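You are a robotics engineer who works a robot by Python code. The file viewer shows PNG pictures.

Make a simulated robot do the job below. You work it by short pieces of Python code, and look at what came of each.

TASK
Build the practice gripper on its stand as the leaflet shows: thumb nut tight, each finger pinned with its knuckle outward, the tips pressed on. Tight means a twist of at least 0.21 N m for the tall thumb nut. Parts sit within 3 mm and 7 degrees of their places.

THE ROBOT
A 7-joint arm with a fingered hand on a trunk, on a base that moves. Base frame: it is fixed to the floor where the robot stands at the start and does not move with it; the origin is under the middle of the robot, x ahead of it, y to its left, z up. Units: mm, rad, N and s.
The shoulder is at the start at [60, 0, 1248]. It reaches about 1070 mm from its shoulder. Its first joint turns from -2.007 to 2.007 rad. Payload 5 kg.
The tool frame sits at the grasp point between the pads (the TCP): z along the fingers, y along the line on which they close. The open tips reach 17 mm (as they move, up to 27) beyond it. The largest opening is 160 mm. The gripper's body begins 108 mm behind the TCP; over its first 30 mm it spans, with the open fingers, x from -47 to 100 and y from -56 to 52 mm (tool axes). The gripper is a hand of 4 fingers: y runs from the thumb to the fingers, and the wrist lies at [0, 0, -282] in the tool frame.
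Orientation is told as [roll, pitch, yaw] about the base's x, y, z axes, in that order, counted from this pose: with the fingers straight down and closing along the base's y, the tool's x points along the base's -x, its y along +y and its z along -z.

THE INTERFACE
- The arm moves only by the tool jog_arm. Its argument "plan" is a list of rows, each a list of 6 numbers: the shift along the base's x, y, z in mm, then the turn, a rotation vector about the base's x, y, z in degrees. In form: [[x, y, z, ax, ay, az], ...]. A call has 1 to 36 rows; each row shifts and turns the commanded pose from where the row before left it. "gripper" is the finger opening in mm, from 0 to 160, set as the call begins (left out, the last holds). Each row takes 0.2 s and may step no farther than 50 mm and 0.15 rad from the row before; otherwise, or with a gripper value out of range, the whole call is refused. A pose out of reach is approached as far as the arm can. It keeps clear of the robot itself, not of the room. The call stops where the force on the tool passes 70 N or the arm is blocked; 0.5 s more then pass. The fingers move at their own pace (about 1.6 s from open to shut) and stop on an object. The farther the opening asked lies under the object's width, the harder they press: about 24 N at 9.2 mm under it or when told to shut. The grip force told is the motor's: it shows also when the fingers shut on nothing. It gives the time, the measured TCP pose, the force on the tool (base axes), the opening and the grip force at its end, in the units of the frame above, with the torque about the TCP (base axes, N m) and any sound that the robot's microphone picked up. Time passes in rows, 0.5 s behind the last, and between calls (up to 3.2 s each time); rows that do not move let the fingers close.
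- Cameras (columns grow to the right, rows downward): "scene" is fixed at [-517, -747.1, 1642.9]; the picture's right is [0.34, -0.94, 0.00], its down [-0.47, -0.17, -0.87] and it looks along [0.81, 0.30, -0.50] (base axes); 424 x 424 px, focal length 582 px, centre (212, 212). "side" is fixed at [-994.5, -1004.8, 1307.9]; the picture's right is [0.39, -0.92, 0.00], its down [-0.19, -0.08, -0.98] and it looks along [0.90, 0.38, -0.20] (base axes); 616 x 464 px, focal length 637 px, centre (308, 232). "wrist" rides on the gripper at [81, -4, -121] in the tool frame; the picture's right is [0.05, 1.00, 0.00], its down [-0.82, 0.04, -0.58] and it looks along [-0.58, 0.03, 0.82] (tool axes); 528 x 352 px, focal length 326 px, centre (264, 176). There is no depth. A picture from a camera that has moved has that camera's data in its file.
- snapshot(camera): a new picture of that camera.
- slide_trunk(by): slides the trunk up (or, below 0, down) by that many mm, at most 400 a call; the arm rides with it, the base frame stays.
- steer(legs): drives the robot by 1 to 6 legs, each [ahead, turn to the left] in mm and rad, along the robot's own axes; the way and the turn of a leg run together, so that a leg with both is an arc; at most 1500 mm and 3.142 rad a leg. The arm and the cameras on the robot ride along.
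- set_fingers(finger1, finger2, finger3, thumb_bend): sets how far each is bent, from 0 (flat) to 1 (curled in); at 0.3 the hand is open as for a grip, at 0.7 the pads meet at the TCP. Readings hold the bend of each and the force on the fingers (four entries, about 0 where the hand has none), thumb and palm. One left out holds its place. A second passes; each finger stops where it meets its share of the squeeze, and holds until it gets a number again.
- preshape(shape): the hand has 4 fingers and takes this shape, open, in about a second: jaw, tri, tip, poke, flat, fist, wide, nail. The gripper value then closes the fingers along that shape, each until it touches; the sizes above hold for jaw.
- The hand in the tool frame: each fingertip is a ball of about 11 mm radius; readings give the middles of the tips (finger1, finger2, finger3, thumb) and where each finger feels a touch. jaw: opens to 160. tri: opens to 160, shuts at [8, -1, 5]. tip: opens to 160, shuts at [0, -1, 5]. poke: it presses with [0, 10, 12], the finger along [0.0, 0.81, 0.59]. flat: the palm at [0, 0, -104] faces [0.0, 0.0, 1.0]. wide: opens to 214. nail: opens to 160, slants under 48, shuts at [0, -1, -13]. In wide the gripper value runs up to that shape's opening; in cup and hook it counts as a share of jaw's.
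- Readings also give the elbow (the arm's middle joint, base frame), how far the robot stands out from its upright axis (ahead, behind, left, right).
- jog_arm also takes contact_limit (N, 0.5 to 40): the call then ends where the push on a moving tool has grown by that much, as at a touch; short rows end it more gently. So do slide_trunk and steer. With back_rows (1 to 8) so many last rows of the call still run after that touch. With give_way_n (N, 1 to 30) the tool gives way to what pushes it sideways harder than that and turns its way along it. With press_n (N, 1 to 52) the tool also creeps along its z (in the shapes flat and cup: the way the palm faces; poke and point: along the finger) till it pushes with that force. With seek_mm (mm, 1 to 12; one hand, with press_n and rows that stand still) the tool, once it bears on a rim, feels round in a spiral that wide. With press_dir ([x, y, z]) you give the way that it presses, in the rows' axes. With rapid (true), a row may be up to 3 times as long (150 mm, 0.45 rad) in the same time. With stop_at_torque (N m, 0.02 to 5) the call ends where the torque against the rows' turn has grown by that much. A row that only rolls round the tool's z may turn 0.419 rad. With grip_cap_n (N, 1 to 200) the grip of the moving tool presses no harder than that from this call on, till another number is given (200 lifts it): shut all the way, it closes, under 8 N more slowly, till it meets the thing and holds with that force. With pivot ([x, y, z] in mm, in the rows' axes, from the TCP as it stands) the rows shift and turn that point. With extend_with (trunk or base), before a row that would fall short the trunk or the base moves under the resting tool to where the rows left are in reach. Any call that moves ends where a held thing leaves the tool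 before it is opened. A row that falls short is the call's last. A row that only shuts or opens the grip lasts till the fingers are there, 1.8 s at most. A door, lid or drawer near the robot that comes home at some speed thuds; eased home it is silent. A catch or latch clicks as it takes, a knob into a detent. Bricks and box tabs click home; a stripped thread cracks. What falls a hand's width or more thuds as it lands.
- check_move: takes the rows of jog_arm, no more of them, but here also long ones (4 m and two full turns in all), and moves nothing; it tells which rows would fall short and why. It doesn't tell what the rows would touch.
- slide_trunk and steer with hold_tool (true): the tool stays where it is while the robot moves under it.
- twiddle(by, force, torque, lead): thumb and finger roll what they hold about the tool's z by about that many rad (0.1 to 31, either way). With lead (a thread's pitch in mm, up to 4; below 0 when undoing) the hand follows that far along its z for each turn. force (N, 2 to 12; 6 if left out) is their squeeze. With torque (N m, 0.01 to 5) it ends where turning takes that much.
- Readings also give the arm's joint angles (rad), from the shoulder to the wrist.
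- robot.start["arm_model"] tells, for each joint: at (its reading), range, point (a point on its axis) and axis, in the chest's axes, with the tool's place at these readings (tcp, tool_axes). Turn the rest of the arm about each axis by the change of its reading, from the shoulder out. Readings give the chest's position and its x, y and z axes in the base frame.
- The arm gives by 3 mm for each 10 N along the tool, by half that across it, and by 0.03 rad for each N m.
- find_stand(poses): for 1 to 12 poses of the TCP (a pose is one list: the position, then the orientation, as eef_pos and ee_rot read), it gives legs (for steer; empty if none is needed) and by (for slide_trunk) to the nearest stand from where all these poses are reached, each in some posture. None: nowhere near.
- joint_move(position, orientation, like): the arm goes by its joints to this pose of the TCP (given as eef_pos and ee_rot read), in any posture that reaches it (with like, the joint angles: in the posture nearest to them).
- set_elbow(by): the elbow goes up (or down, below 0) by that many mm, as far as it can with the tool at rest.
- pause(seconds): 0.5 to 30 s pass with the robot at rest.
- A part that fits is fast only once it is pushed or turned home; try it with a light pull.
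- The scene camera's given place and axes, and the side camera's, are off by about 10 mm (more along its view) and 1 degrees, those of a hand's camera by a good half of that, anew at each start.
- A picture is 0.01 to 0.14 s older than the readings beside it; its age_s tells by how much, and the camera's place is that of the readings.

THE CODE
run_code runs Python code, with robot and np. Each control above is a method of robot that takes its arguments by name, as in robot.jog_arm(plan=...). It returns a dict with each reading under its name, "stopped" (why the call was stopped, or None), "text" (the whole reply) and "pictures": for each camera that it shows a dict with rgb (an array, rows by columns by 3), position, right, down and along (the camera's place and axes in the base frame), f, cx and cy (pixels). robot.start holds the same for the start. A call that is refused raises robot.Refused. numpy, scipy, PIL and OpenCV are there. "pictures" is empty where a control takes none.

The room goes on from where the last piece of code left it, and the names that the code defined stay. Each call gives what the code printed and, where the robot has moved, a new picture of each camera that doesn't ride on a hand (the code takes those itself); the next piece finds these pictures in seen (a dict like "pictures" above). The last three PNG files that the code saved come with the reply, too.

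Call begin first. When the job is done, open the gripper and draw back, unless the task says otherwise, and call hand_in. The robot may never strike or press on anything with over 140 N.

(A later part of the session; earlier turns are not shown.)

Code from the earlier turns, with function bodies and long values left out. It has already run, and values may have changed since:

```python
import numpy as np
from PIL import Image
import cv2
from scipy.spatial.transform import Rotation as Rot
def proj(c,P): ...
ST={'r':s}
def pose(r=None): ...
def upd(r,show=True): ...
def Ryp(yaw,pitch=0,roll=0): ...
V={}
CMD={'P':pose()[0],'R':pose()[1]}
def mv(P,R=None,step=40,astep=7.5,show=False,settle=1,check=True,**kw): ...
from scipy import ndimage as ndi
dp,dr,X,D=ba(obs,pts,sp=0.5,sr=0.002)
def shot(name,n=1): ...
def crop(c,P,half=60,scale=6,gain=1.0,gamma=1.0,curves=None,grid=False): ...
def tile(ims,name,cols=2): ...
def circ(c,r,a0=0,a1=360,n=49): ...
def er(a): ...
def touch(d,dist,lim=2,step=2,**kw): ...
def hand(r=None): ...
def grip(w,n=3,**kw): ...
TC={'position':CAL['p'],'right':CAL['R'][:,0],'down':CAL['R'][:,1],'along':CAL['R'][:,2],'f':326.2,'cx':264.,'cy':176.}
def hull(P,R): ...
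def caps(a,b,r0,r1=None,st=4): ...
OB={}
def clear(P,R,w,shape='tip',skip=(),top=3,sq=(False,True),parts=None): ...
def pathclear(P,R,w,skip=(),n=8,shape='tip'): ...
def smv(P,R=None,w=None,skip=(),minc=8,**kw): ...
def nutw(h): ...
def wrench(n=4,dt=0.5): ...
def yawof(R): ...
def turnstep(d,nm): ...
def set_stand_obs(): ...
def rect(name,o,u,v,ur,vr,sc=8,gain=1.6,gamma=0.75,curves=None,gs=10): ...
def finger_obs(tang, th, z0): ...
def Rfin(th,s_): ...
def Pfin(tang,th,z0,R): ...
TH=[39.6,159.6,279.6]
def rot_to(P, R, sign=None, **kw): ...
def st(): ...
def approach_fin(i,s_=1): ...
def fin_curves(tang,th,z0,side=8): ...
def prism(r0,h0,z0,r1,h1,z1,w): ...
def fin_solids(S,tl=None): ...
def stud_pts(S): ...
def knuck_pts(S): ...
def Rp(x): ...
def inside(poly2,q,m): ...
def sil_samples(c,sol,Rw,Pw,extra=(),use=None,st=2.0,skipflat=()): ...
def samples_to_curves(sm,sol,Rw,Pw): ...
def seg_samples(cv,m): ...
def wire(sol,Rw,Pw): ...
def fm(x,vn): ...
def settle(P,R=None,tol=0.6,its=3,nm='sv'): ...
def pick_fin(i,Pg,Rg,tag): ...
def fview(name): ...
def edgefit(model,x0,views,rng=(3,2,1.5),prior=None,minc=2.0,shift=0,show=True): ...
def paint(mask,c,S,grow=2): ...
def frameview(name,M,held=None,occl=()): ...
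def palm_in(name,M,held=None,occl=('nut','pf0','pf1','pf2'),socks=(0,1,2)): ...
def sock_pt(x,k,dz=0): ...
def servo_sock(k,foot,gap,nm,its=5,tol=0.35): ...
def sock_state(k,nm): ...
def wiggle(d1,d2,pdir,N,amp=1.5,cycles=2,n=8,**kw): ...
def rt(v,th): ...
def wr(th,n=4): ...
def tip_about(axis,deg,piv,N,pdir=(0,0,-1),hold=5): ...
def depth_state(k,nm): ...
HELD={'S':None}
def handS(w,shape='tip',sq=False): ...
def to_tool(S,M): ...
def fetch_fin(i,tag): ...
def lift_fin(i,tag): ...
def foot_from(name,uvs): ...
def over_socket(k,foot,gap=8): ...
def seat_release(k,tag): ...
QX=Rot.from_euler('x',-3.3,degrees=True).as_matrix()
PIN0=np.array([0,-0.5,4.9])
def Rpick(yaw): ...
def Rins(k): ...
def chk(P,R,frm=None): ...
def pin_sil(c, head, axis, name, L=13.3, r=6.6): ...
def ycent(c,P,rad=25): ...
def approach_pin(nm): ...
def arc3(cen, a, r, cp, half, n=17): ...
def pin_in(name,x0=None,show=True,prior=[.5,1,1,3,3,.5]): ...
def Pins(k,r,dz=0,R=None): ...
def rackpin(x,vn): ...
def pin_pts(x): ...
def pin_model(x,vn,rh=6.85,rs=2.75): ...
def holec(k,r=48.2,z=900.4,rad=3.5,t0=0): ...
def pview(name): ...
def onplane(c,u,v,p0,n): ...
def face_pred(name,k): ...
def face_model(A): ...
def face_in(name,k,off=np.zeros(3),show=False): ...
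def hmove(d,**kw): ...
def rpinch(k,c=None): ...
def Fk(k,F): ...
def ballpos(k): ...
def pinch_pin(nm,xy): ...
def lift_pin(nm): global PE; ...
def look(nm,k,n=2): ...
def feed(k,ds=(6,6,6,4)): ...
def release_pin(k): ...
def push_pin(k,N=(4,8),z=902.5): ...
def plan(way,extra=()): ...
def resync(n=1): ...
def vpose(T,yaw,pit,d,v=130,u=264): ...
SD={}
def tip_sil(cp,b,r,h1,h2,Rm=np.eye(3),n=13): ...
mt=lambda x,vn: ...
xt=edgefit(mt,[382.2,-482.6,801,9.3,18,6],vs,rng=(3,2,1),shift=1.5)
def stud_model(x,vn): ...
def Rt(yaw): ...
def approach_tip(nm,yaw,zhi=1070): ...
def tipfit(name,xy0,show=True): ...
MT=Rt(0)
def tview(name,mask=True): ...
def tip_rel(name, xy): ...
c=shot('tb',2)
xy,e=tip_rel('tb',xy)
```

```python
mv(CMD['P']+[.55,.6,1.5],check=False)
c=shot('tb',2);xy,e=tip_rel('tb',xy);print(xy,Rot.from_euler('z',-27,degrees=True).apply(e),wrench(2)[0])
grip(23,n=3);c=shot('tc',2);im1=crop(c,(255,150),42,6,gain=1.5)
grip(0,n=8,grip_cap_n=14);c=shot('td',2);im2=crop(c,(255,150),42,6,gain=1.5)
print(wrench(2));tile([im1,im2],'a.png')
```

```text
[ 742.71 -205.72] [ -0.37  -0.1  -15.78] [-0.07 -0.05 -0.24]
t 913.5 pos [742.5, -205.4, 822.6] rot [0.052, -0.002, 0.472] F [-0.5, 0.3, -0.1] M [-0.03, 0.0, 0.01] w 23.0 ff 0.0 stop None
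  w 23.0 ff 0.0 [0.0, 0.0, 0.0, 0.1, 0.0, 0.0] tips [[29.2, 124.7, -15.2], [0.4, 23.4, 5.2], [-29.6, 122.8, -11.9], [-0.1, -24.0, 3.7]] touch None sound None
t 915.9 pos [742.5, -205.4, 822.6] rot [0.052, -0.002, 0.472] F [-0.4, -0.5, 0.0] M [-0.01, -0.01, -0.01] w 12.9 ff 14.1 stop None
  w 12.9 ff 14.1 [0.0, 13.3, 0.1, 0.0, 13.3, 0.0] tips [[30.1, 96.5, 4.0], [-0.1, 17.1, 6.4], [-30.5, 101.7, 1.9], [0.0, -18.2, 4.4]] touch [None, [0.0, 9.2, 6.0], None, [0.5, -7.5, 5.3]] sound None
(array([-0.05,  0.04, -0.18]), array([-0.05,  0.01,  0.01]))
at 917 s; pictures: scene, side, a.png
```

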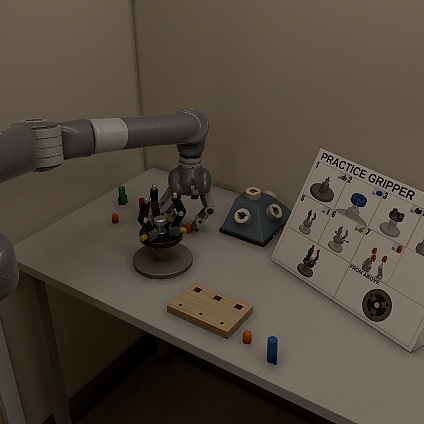

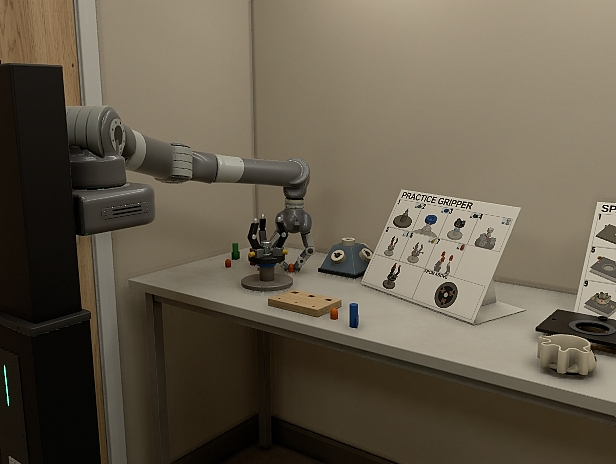

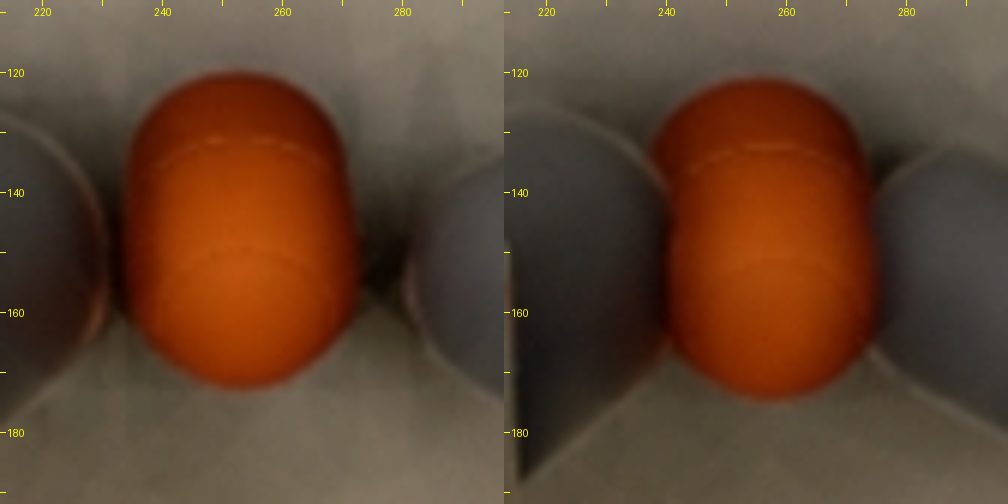

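```python
def tipm(x,vn):
    Rm=Rot.from_rotvec(np.radians([x[3],x[4],0])).as_matrix()
    return tip_sil(V[vn]['position'],np.array(x[:3]),*xt[3:6],Rm)
def tip_in(name,x0,prior=[2,2,.3,4,2],masked=True):
    tv=tview(name);c=V[tv];m=np.zeros((352,528),bool)
    if masked: m[136:167,:]=True
    c['mask']=m
    x=edgefit(tipm,x0,[tv],rng=(4,2,1),prior=prior);return x,tv
x0,tv=tip_in('tc',np.r_[MT@PIN0+[0,0,-15.8],0,0],masked=False,prior=[3,3,.3,3,3])
x1,tv=tip_in('td',x0+[0,1.5,0,0,0])
mv(CMD['P']+[0,0,30],step=5,contact_limit=5);hand()
del OB['tip2']
shot('te',3);x2,tv=tip_in('te',x1);print(MT@PIN0)
HELD['S']=to_tool(caps(x2[:3]+[0,0,8],x2[:3]+[0,0,17],9.2),MT)
tile([crop(tv,(255,150),36,9,gain=1.5,curves=[cv for cv,m in tipm(x2,tv)]),crop(tv,(255,150),36,9,gain=1.5)],'a.png')
```

```text
fit [ -0.6   -0.62 -20.49   0.51   1.08] rms px 0.24 n 36 shifts 
fit [ -0.21   0.62 -20.45  -1.89   2.81] rms px 0.14 n 24 shifts 
  w 12.9 ff 13.8 [0.0, 13.3, 0.0, 0.0, 13.3, 0.1] tips [[29.3, 95.6, 3.9], [-0.1, 17.1, 6.4], [-30.5, 101.7, 1.9], [0.0, -18.2, 4.4]] touch [None, [0.0, 10.1, 5.8], None, [0.9, -8.2, 5.6]] sound None
fit [ -0.17   0.6  -20.44  -2.04   2.45] rms px 0.1 n 25 shifts 
[ 0.   -0.22 -4.92]
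at 919 s; pictures: scene, side, a.png
```

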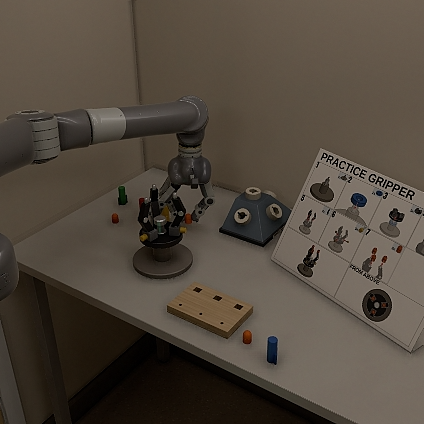

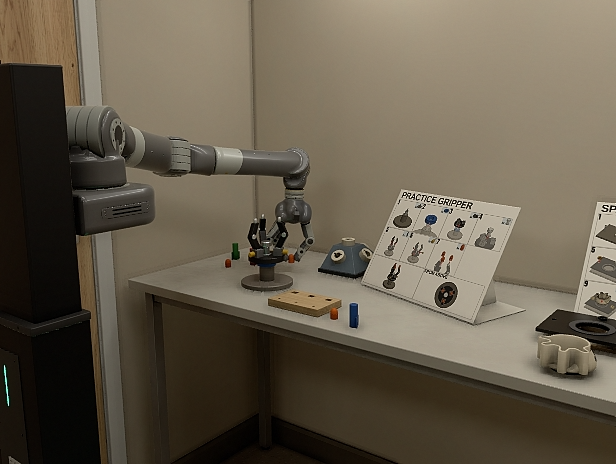

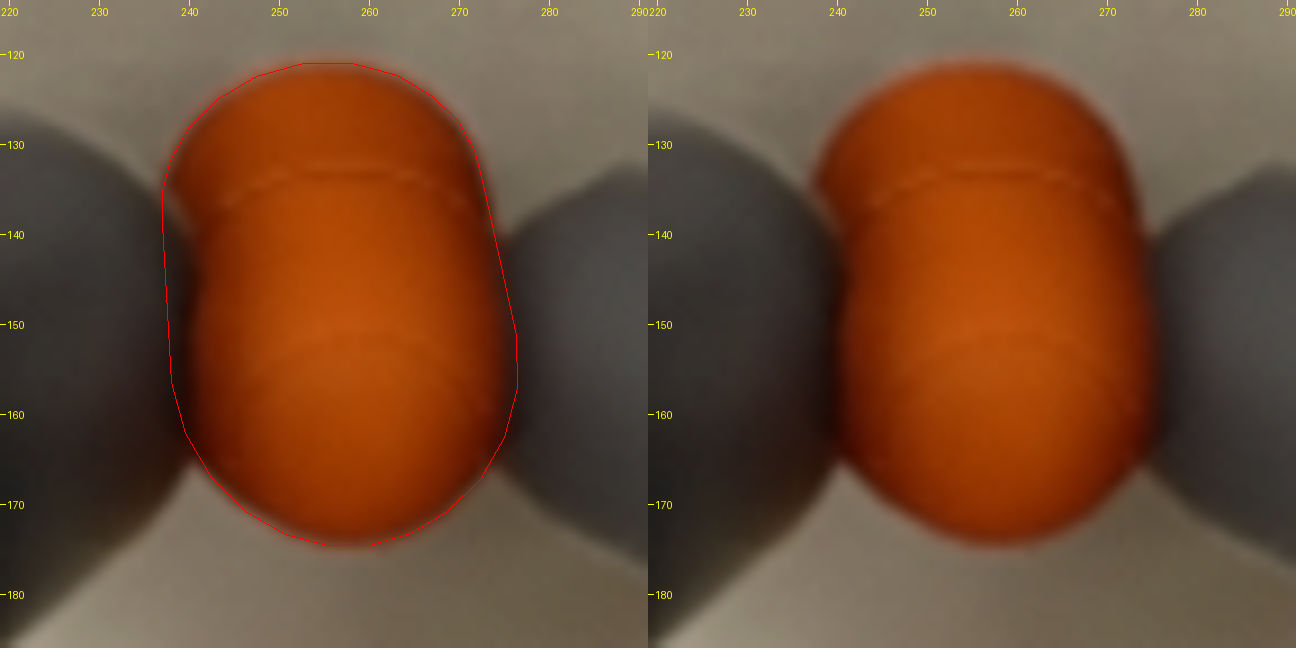

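```python
TB=x2[:3].copy();TILT=np.array([-2.2,1.6,0])
def Rplace(yaw): return Rot.from_euler('z',yaw,degrees=True).as_matrix()@Rot.from_rotvec(-np.radians(TILT)).as_matrix()@MT
def Pplace(k,dz,R): return SD[k]+[0,0,dz]-R@MT.T@TB
smv(CMD['P']+[0,0,70],step=15,minc=8);smv(np.r_[CMD['P'][:2],1075],step=25,minc=8);st()
R=Rplace(TH[0]);print(clear(Pplace(0,-13,R),R,14,top=5,skip=('pf0',)))
smv(Pplace(0,50,R),R,step=20,astep=5);smv(Pplace(0,25,R),R,step=8,contact_limit=3);st()
c=shot('u0',4)
tile([crop(c,(255,115),60,6,gain=2,gamma=.8),crop(c,(255,115),60,6,gain=2,gamma=.8,curves=[circ(SD[0],5.1),circ(SD[0]-[0,0,13.2],5.1)])],'a.png')
```

```text
cerr [-1.36  0.64 -1.   -0.13 -0.2   0.16] q [-0.543, 1.442, -1.651, 0.97, 0.763, 2.189, 2.78] elbow [424.7, -1.4, 1299.3]
[(41.8, 'th', 'pf2'), (44.6, 'f2', 'pf1'), (50.1, 'held', 'pf1'), (50.8, 'held', 'pf2'), (51.7, 'f1', 'pf1')]
cerr [-1.01  2.25 -1.23  0.06 -0.25  0.19] q [-0.857, 1.377, -1.567, 1.597, 0.714, 2.039, 2.342] elbow [378.7, 110.7, 1321.0]
at 925 s; pictures: scene, side, a.png
```

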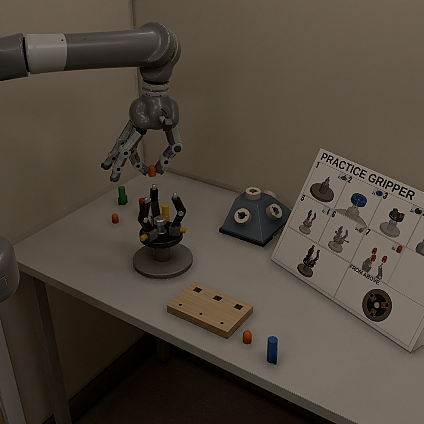

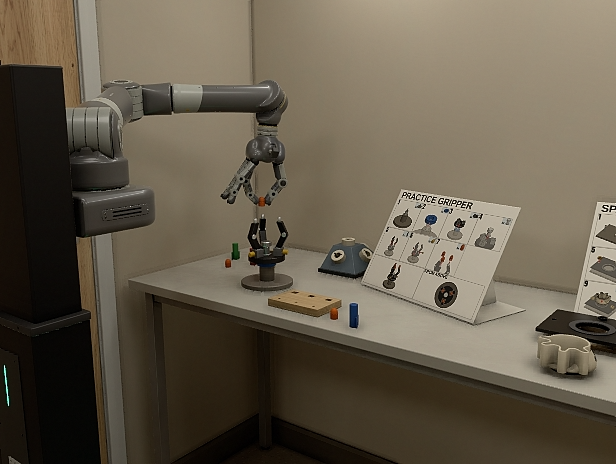

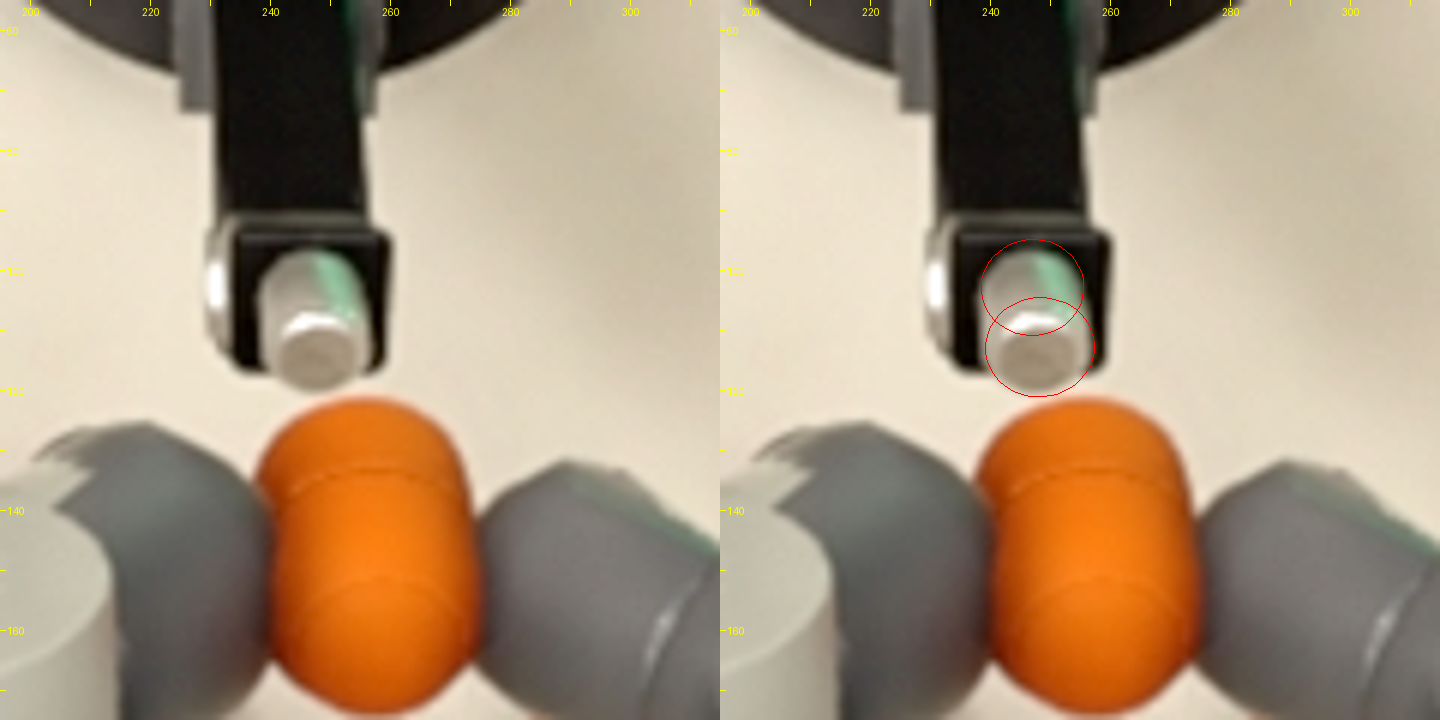

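```python
def stud_m(A,top,rs=5.35):
    def m(x,vn):
        cp=V[vn]['position'];a=-A[:,2];b=np.array(x[:3])+a*13.2
        b0=arc3(b,a,rs,cp,'near',17);out=[(b0,1)]
        if top:
            b1=arc3(b-a*8,a,rs,cp,'near',17);out+=[(np.array([b0[0],b1[0]]),3),(np.array([b0[-1],b1[-1]]),3)]
        return out
    return m
SO={k:np.zeros(3) for k in range(3)}
def stud_in(name,k,show=False):
    c=V[name];tv=tview(name);Rg_=V[tv]['Rg'];p=Rg_.T@(SD[k]+SO[k]-c['P']);A=Rg_.T
    mk=np.zeros((352,528),np.uint8);pts=proj(V[tv],np.vstack([cv for cv,_ in tipm(XH,tv)]));cv2.fillConvexPoly(mk,cv2.convexHull(pts.astype(np.int32)),1)
    V[tv]['mask']=ndi.binary_dilation(mk>0,iterations=2)
    m=stud_m(A,True);x=edgefit(m,p,[tv],rng=(4,2,1),prior=[2,2,.1],show=show)
    ST['sc']=[cv for cv,_ in m(x,tv)]
    return Rg_@(x-TB),Rg_@(p-TB),tv
XH=x2.copy()
def slook(nm,k,n=2):
    shot(nm,n);e,p,tv=stud_in(nm,k);print(nm,'stud-tip',e,'pred',p,ST['fit'],'F',ST['r']['force'])
    return e,crop(tv,(253,128),36,7,gain=2,gamma=.8,curves=ST['sc'])
e,im0=slook('u0',0,3)
mv(CMD['P']+[e[0],e[1],e[2]+6],step=5,contact_limit=3)
e,im1=slook('u1',0,3)
tile([im0,im1,crop('u1',(253,128),36,7,gain=2,gamma=.8)],'a.png',3)
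```

```text
u0 stud-tip [  1.15  -1.9  -23.4 ] pred [ -0.01  -2.74 -23.43] (0.15, 27) F [0.8, 0.3, -0.8]
u1 stud-tip [ 1.1   1.83 -7.22] pred [-0.39 -0.23 -7.32] (0.14, 21) F [0.0, 0.5, 0.0]
at 927 s; pictures: scene, side, a.png
```

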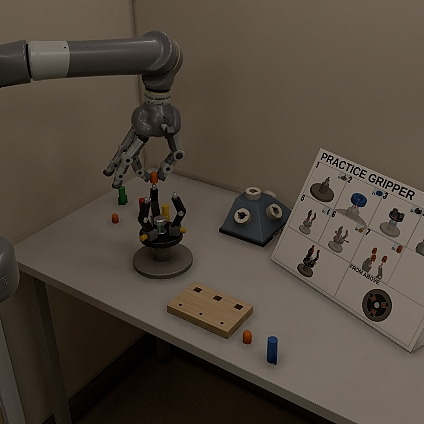

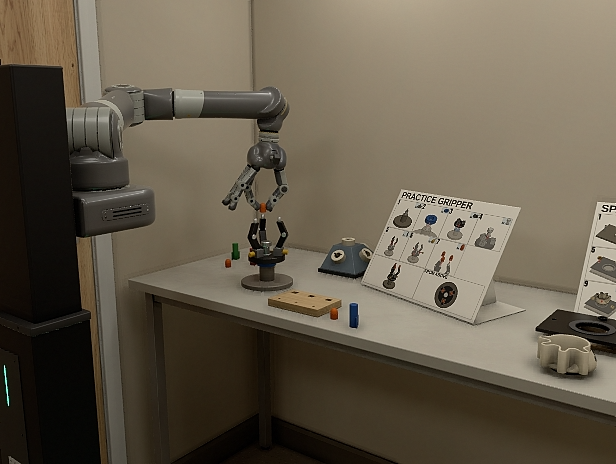

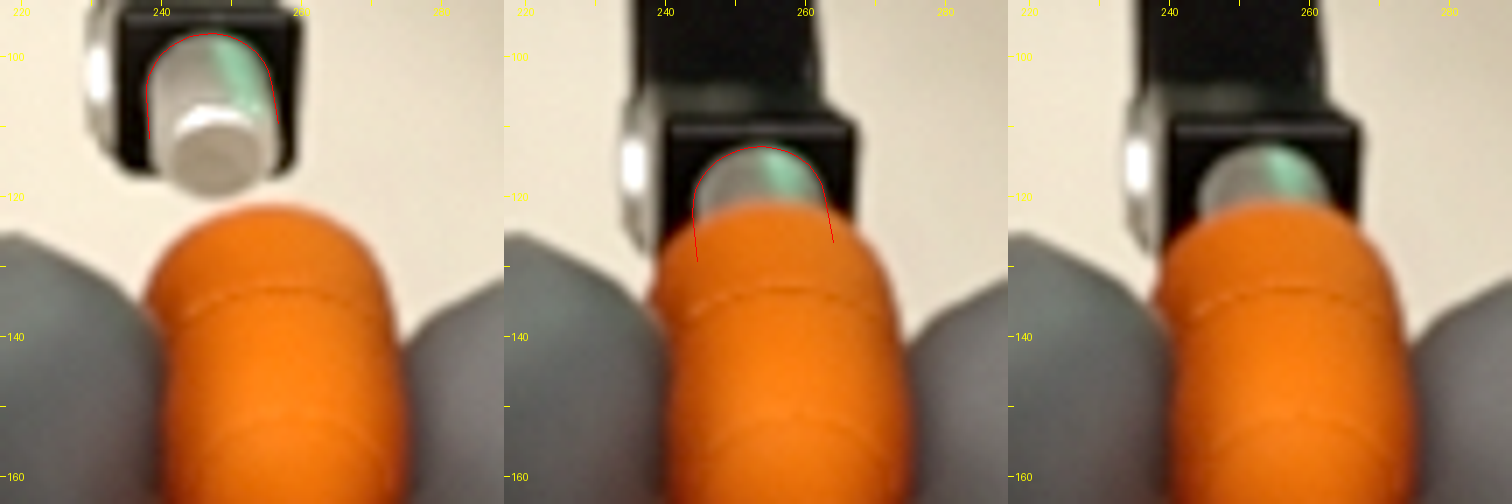

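```python
mv(CMD['P']+[e[0]*.8,e[1]*.8,e[2]+3.5],step=2,contact_limit=3)
e,im0=slook('u1',0,3);print(Fk(0,e))
tile([im0,crop('u1',(253,128),36,7,gain=2,gamma=.8)],'a.png',2)
```

```text
u1 stud-tip [-0.48  0.58 -4.18] pred [-1.99 -1.12 -4.27] (0.1, 21) F [-0.3, -0.6, -0.7]
[ 0.    0.75 -4.18]
at 928 s; pictures: scene, side, a.png
```

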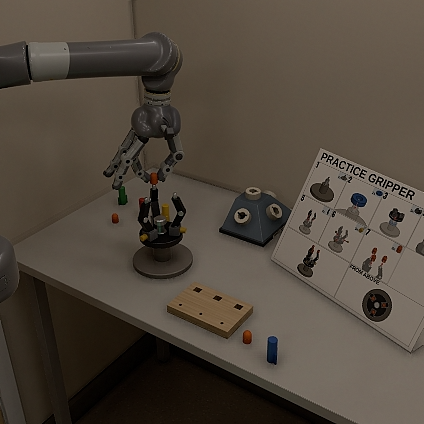

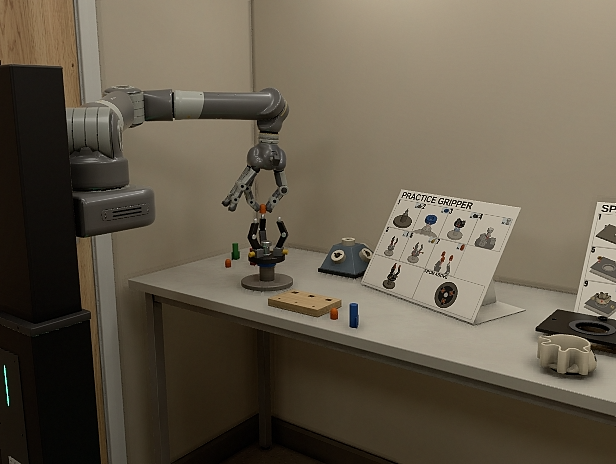

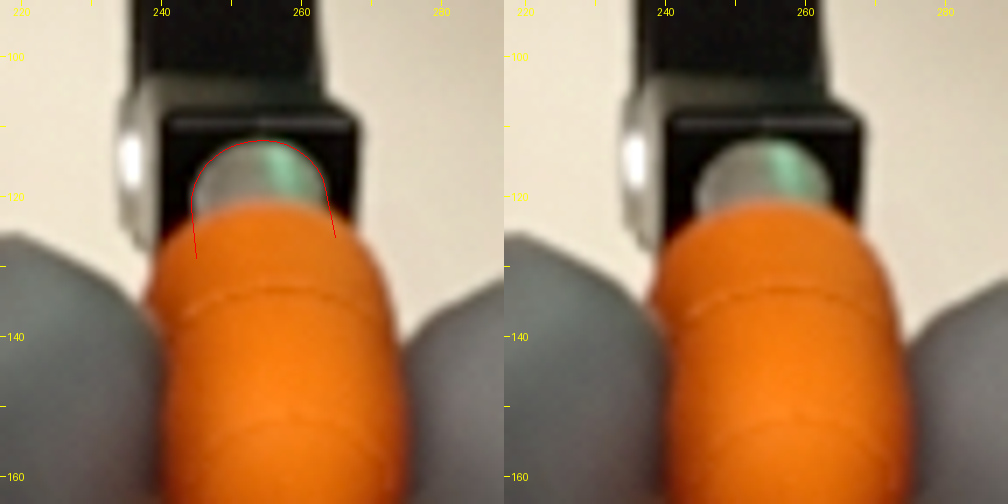

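```python
def depth(k,c=None):
    P,R=(c['P'],c['R']) if c else pose();return round(float(SD[k][2]-(P+R@MT.T@TB)[2]),1)
mv(CMD['P']+[e[0]*.7,e[1]*.7,-1.5],step=1,contact_limit=3)
ims=[]
for d in (5,5,7):
    r=touch([0,0,-1],d,lim=2.5,step=1)
    c=shot('u2',2);print('depth',depth(0,c),Fk(0,wrench(2)[0]),r.get('sound'));ims.append(crop(c,(253,138),42,6,gain=2,gamma=.8))
    if r['stopped']: break
tile(ims,'a.png',3);hand()
```

```text
t 929.5 pos [617.3, -172.5, 1018.6] rot [0.094, -0.032, 0.694] F [-0.3, -1.1, 1.6] M [0.0, 0.03, -0.02] w 12.9 ff 14.1 stop None
depth 2.2 [-0.62 -0.08  1.77] None
t 931.8 pos [618.8, -171.9, 1014.6] rot [0.093, -0.031, 0.693] F [-0.5, -0.9, 4.4] M [-0.03, 0.0, -0.03] w 13.0 ff 14.4 stop None
depth 6.7 [-0.75 -0.06  4.2 ] None
t 934.1 pos [618.5, -173.6, 1012.8] rot [0.094, -0.033, 0.692] F [-0.2, -0.1, 1.0] M [-0.03, 0.01, 0.0] w 13.0 ff 13.9 stop stopped in row 4: the force on the tool changed by as much as was asked; the commanded pose now lies on the row's line, as far along as the tool got
depth 7.9 [-0.34  0.16  0.54] None
  w 13.0 ff 14.2 [0.1, 14.2, 0.0, 0.0, 13.9, 0.0] tips [[29.3, 95.6, 3.9], [-0.1, 17.1, 6.4], [-29.5, 102.6, 2.1], [0.0, -18.2, 4.4]] touch [None, [0.4, 9.5, 6.1], None, [0.2, -8.3, 5.1]] sound None
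at 935 s; pictures: scene, side, a.png
```

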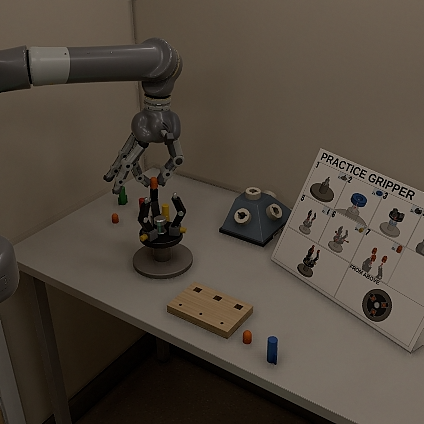

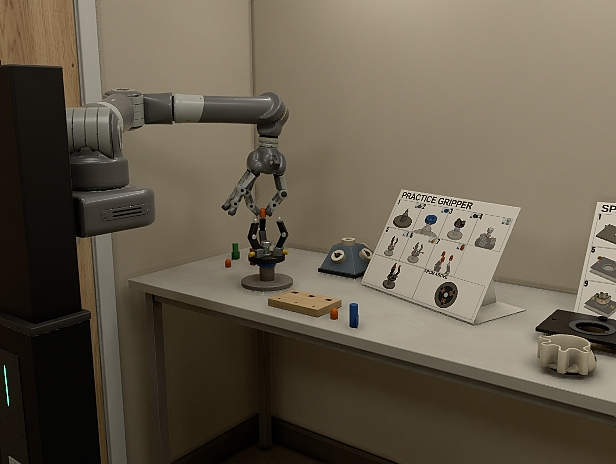

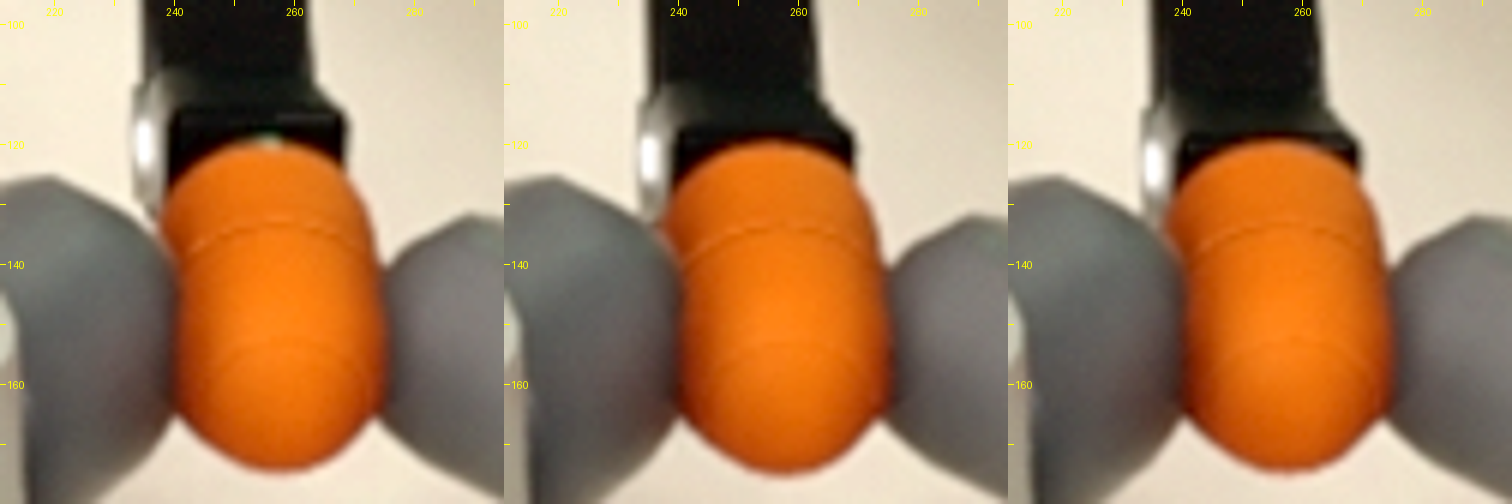

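```python
def pressz(N,n=8):
    r=upd(robot.jog_arm(plan=[[0.]*6]*n,press_n=N,press_dir=[0,0,-1]),False)
    CMD['P'][2]=pose()[0][2];return r
mv(CMD['P']-er(TH[0])*.8,check=False)
ims=[]
for N in (7,10,14):
    r=pressz(N);c=shot('u3',2)
    print(N,'depth',depth(0,c),Fk(0,r.get('mean force',r['force'])),r.get('sound'),r['stopped'],r['touch'],r['width']);ims.append(crop(c,(253,138),42,6,gain=2,gamma=.8))
tile(ims,'a.png',3)
```

```text
7 depth 8.6 [-0.13 -0.02  5.88] None None [None, [0.3, 10.3, 5.6], None, [0.1, -8.2, 4.8]] 13.5
10 depth 12.0 [-0.44  0.11  7.52] None None [None, [-0.6, 10.1, 5.5], None, [-0.4, -8.2, 5.1]] 13.6
14 depth 14.1 [-0.31  0.48 12.44] None None [None, [0.3, 9.9, 5.8], None, [0.2, -8.1, 4.9]] 14.1
at 941 s; pictures: scene, side, a.png
```

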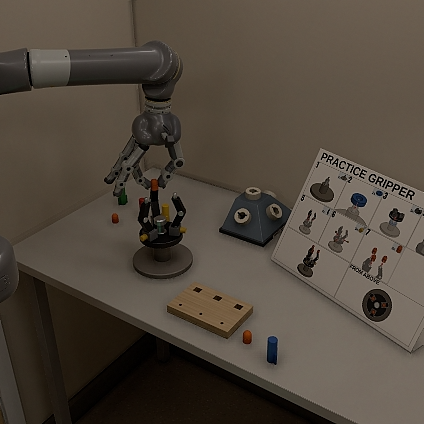

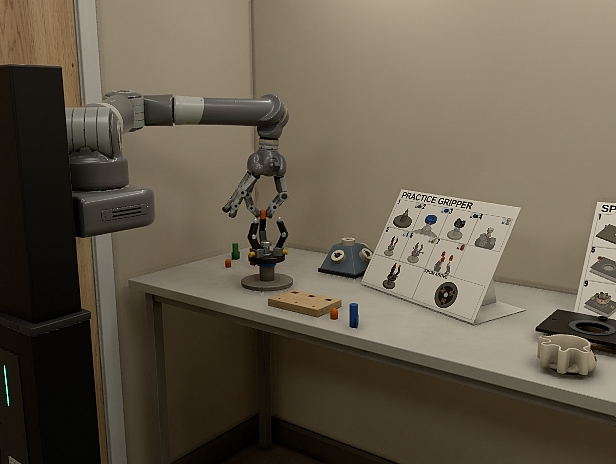

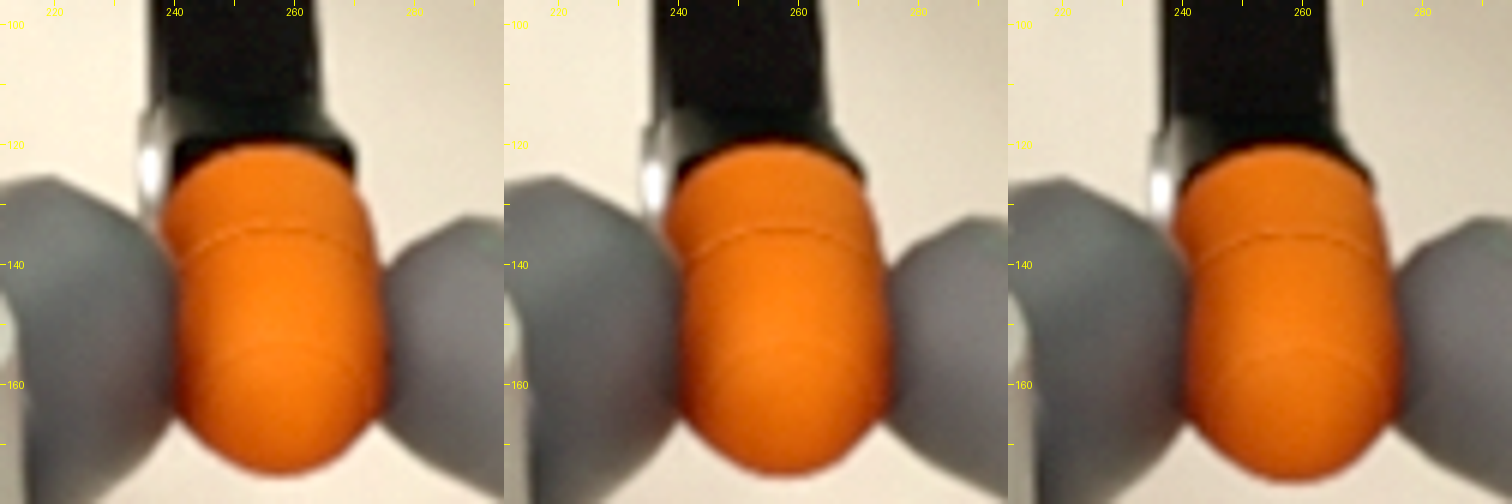

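```python
ims=[]
r=pressz(16,8);c=shot('u3',2);print('depth',depth(0,c),Fk(0,r.get('mean force',r['force'])),r.get('sound'),r['width']);ims.append(crop(c,(253,138),42,6,gain=2,gamma=.8))
r=pressz(1.5,8);c=shot('u3',2);print('depth',depth(0,c),Fk(0,r.get('mean force',r['force'])))
grip(22,n=3);grip(34,n=3,grip_cap_n=200);HELD['S']=None
c=shot('u4',2);ims.append(crop(c,(253,138),42,6,gain=2,gamma=.8))
resync();mv(CMD['P']+[0,0,32],step=6,contact_limit=3)
c=shot('u5',2);ims.append(crop(c,(253,110),42,6,gain=2,gamma=.8));tile(ims,'a.png',3)
print(edgefit(lambda x,vn: tip_sil(V[vn]['position'],np.r_[x],*xt[3:6]),SD[0]-[0,0,13.2],['u4','u5'],rng=(4,2,1),prior=[3,3,3]),SD[0])
```

```text
depth 14.5 [-0.4   0.55 15.88] None 14.4
depth 13.4 [-0.3   0.01  4.01]
t 946.7 pos [618.9, -173.8, 1008.9] rot [0.092, -0.033, 0.694] F [-0.2, 0.7, 0.1] M [-0.01, -0.01, -0.01] w 21.4 ff 0.0 stop None
  w 21.4 ff 0.0 [0.0, 0.1, 0.1, 0.0, 0.0, 0.0] tips [[31.4, 125.4, -14.7], [0.3, 22.4, 6.5], [-29.4, 120.8, -11.8], [-0.2, -22.3, 4.4]] touch None sound None
t 947.9 pos [618.8, -173.8, 1008.8] rot [0.092, -0.033, 0.694] F [0.5, 0.4, -0.3] M [0.01, 0.0, 0.01] w 33.0 ff 0.0 stop None
  w 33.0 ff 0.0 [0.0, 0.0, 0.0, 0.0, 0.1, 0.0] tips [[31.4, 125.4, -14.7], [-0.2, 27.5, 6.5], [-29.8, 123.2, -12.6], [0.1, -30.2, 4.0]] touch None sound None
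fit [ 617.1  -173.2   991.45] rms px 0.41 n 62 shifts 
[ 617.1  -173.2   991.45] [ 617.24 -172.83 1000.54]
at 950 s; pictures: scene, side, a.png
```

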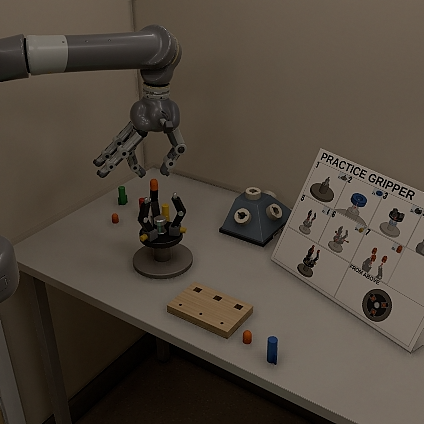

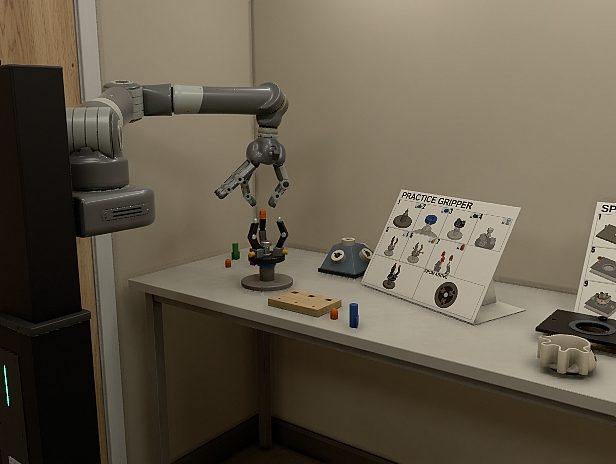

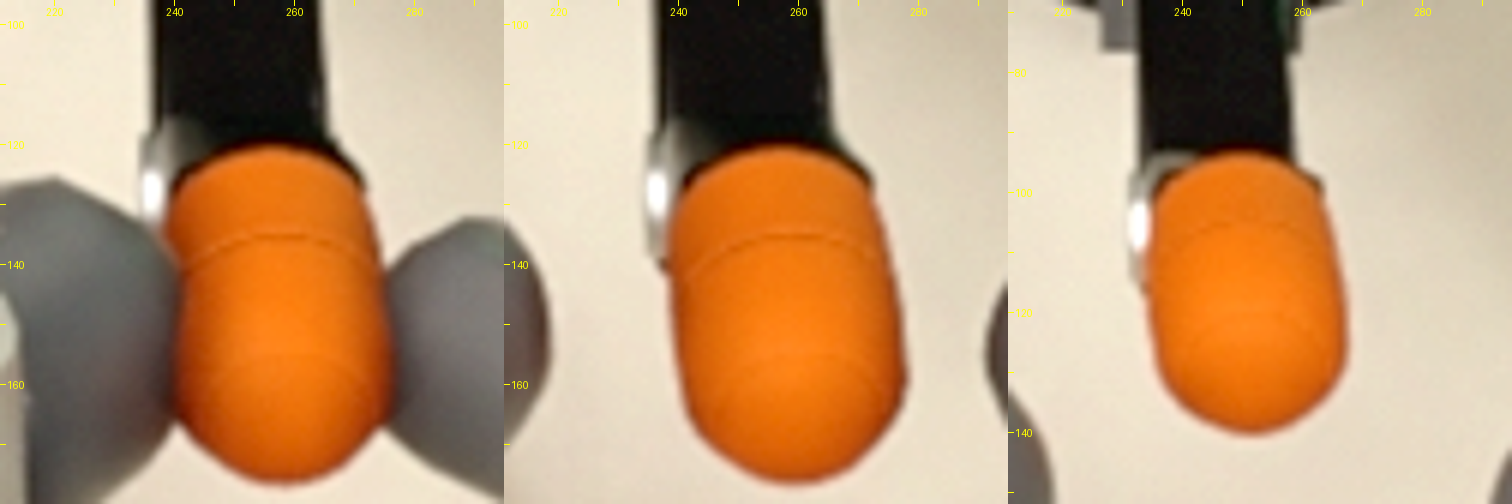

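```python
OB['pt0']=caps(np.r_[SD[0][:2],994],np.r_[SD[0][:2],1006],9.5)
T0=SD[0]-[0,0,5]
P,R=vpose(T0,129.6,-50,235,v=120);print(P,clear(P,R,50,top=3),hull(P,R))
print(plan([([600,-220,1075],Ryp(90,-15)),(P,R)]))
```

```text
[ 671.5  -230.19 1034.2 ] [(43.6, 'f2', 'pf2'), (49.7, 'f1', 'pf2'), (53.1, 'f3', 'pf2')] {'back': 87, 'left': 305, 'zmin': 985, 'leaf': 91}
would fall short: row 8 (row 8: joint 6 at its end (1 is at the shoulder); short by 18.0 mm and 0.209 rad; no clear posture reaches the last pose from here; it does with the base 200.0 mm ahead and 0.0 to the left; it does with the tool turned by [-0.14, -0.419, -0.279] rad about the base axes; with extend_with the robot looks for a place from which the rows are in reach)
fingertips at the last pose, as now bent (bas
at 950 s; pictures: scene, side
```

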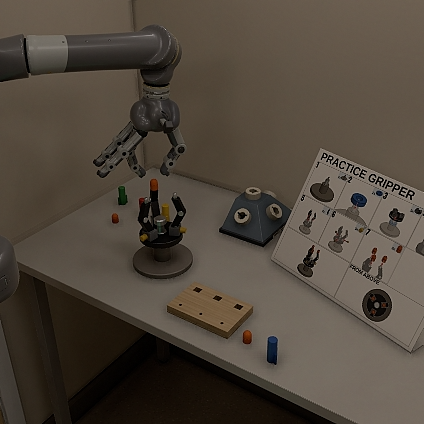

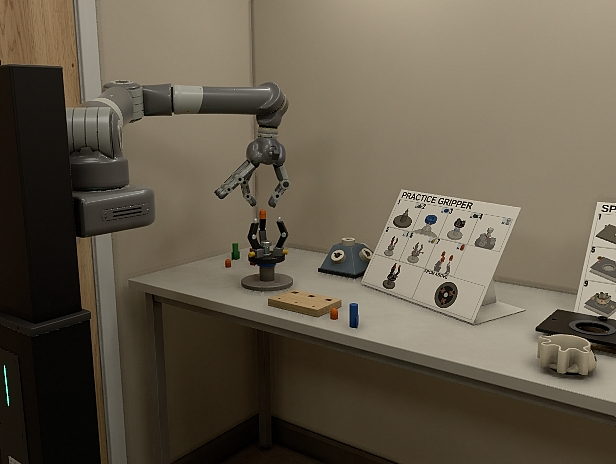

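```python
Pv,Rv=Pins(2,130,72),Ryp(99.6,-28)@QX
wv=[([610,-200,1080],Ryp(60,0)),([600,-325,1070],Ryp(99.6,-10)),(Pv,Rv)]
print(plan(wv),clear(Pv,Rv,50,top=2),hull(Pv,Rv))
if 'every row' in plan(wv):
    smv(CMD['P']+[0,0,25],step=15)
    for P_,R_ in wv: smv(P_,R_,step=25,astep=6,gripper=50);st()
    c=shot('v0',4);print(proj(c,T0))
    tile([crop(c,T0,36,10,gain=1.6,gamma=.8),crop(c,T0,36,10,gain=1.6,gamma=.8,curves=[cv for cv,m in tip_sil(c['position'],SD[0]-[0,0,13.2],*xt[3:6])])],'a.png')
    Image.fromarray(c['rgb']).resize((1056,704),Image.BICUBIC).save('b.png')
```

```text
every row is in reach
fingertips at the last pose, as now bent (base frame): [[492.0, -385.0, 982.0], [581.0, -331.0, 973.0], [485.0, -332.0, 1008.0], [637.0, -321.0, 972.0]] [(61.8, 'th', 'pf2'), (64.6, 'f2', 'pf2')] {'back': 220, 'left': 436, 'zmin': 932, 'leaf': 85}
cerr [-1.5   0.8  -1.2  -0.01 -0.13 -0.07] q [-0.881, 1.272, -1.564, 1.644, 0.679, 1.869, 2.058] elbow [369.9, 115.4, 1359.7]
cerr [-0.8   0.4   1.   -0.17 -0.2   0.12] q [-0.431, 1.096, -1.232, 1.405, 0.511, 1.834, 1.299] elbow [394.3, -44.9, 1409.8]
cerr [ 1.06 -1.4   1.67 -0.31 -0.13 -0.06] q [-0.12, 1.295, -0.988, 1.045, 0.414, 2.122, 1.216] elbow [415.4, -157.5, 1333.4]
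[208.28 266.57]
at 955 s; pictures: scene, side, a.png, b.png
```

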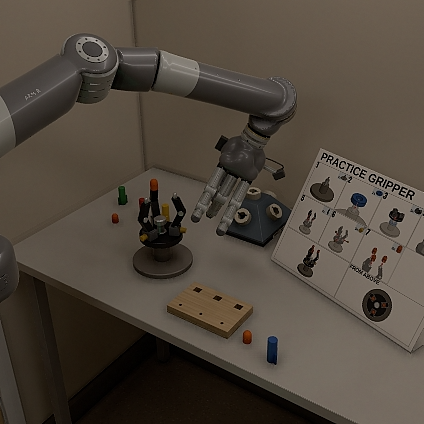

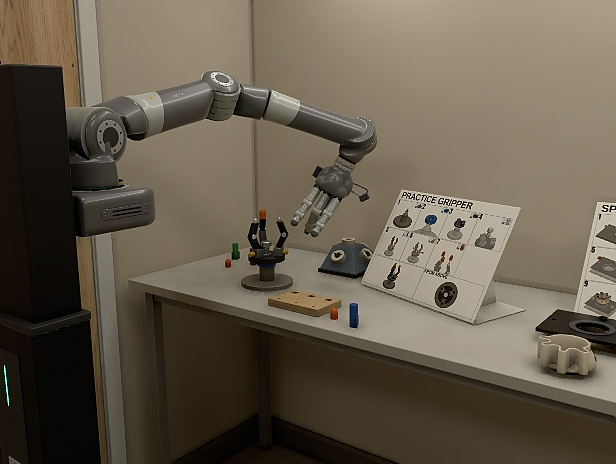

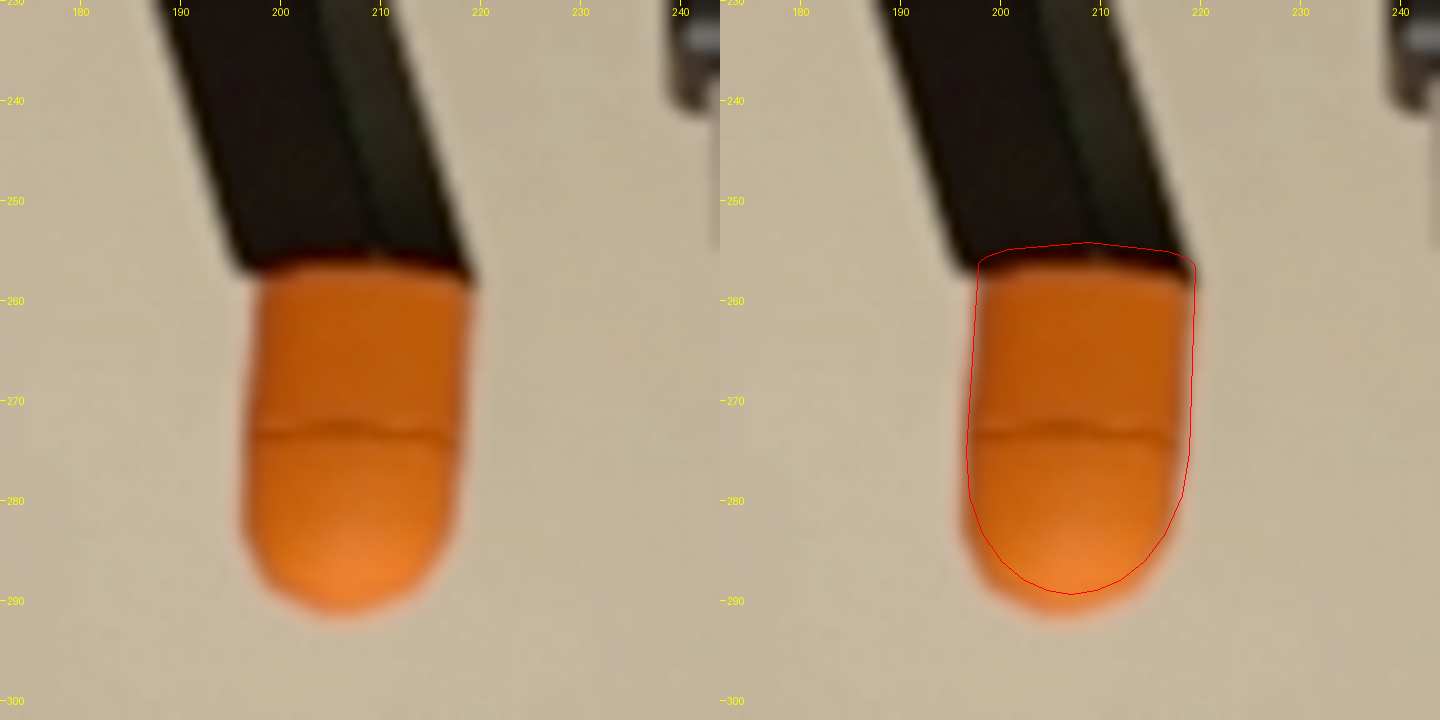

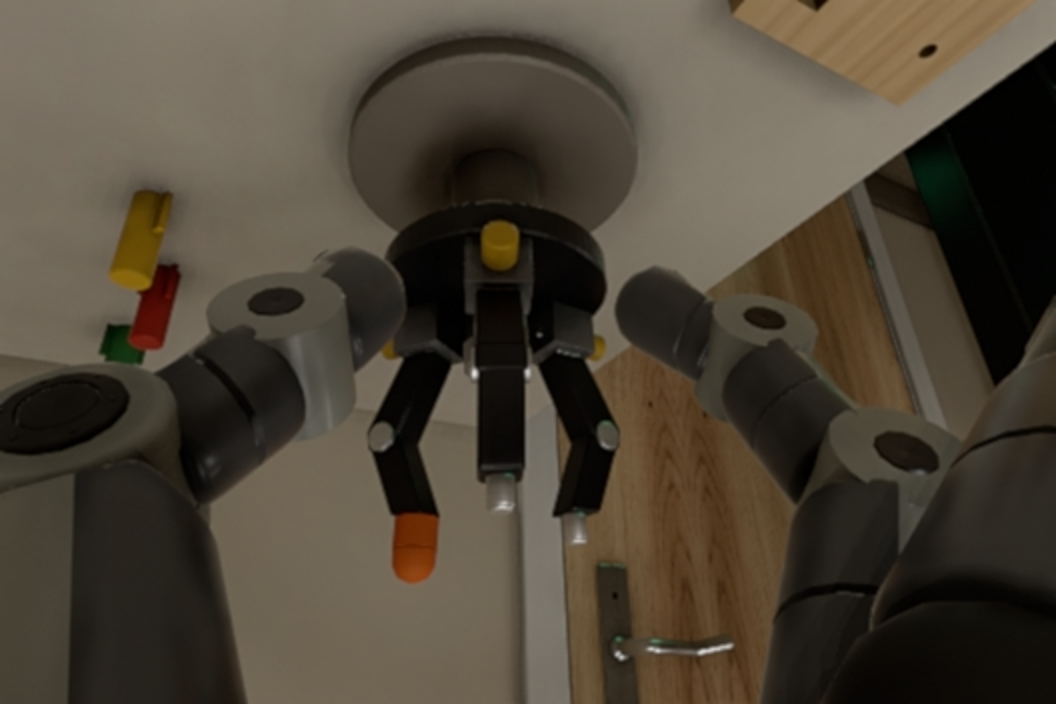

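```python
resync()
R=Rt(70);Pg=np.r_[X['tip3'][:2],817.5]-R@PIN0
wv=[([500,-400,985],Ryp(85,-5)),(Pg+[0,0,110],R)]
print(plan(wv,[(Pg,R)]),clear(Pg,R,32,top=5,skip=('tip3',)))
for P_,R_ in wv: smv(P_,R_,step=25,astep=6,gripper=32);st()
smv(Pg+[0,0,35],R,step=10,contact_limit=3,skip=('tip3',));st()
c=shot('ta',2);xy,e=tip_rel('ta',X['tip3'][:2]);print(xy,X['tip3'],e,ST['fit'])
tile([np.array(Image.fromarray(c['rgb']).resize((1056,704),Image.BICUBIC))],'a.png',1)
```

```text
every row is in reach
fingertips at the last pose, as now bent (base frame): [[253.0, -469.0, 843.0], [347.0, -471.0, 817.0], [276.0, -413.0, 841.0], [415.0, -496.0, 815.0]] [(4.3, 'th', 'table'), (7.5, 'f2', 'table'), (12.9, 'f1', 'table'), (12.9, 'f3', 'table'), (24.1, 'th', 'board')]
cerr [-1.1  -0.1  -1.2   0.21 -0.08 -0.09] q [-0.408, 1.225, -1.297, 1.7, 0.784, 1.623, 1.288] elbow [415.3, -55.6, 1370.3]
cerr [-2.25  0.23 -0.92  0.15 -0.09  0.07] q [-0.248, 1.346, -1.306, 1.801, 0.902, 1.52, 1.307] elbow [424.5, -113.0, 1323.3]
cerr [-2.85  0.23 -3.12  0.28 -0.08  0.19] q [-0.227, 1.466, -1.222, 1.77, 1.058, 1.447, 1.319] elbow [427.2, -119.3, 1269.8]
[ 381.86 -482.83] [ 382.25 -482.7   812.  ] [  1.99  -0.85 -47.69] (0.22, 34)
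at 962 s; pictures: scene, side, a.png
```

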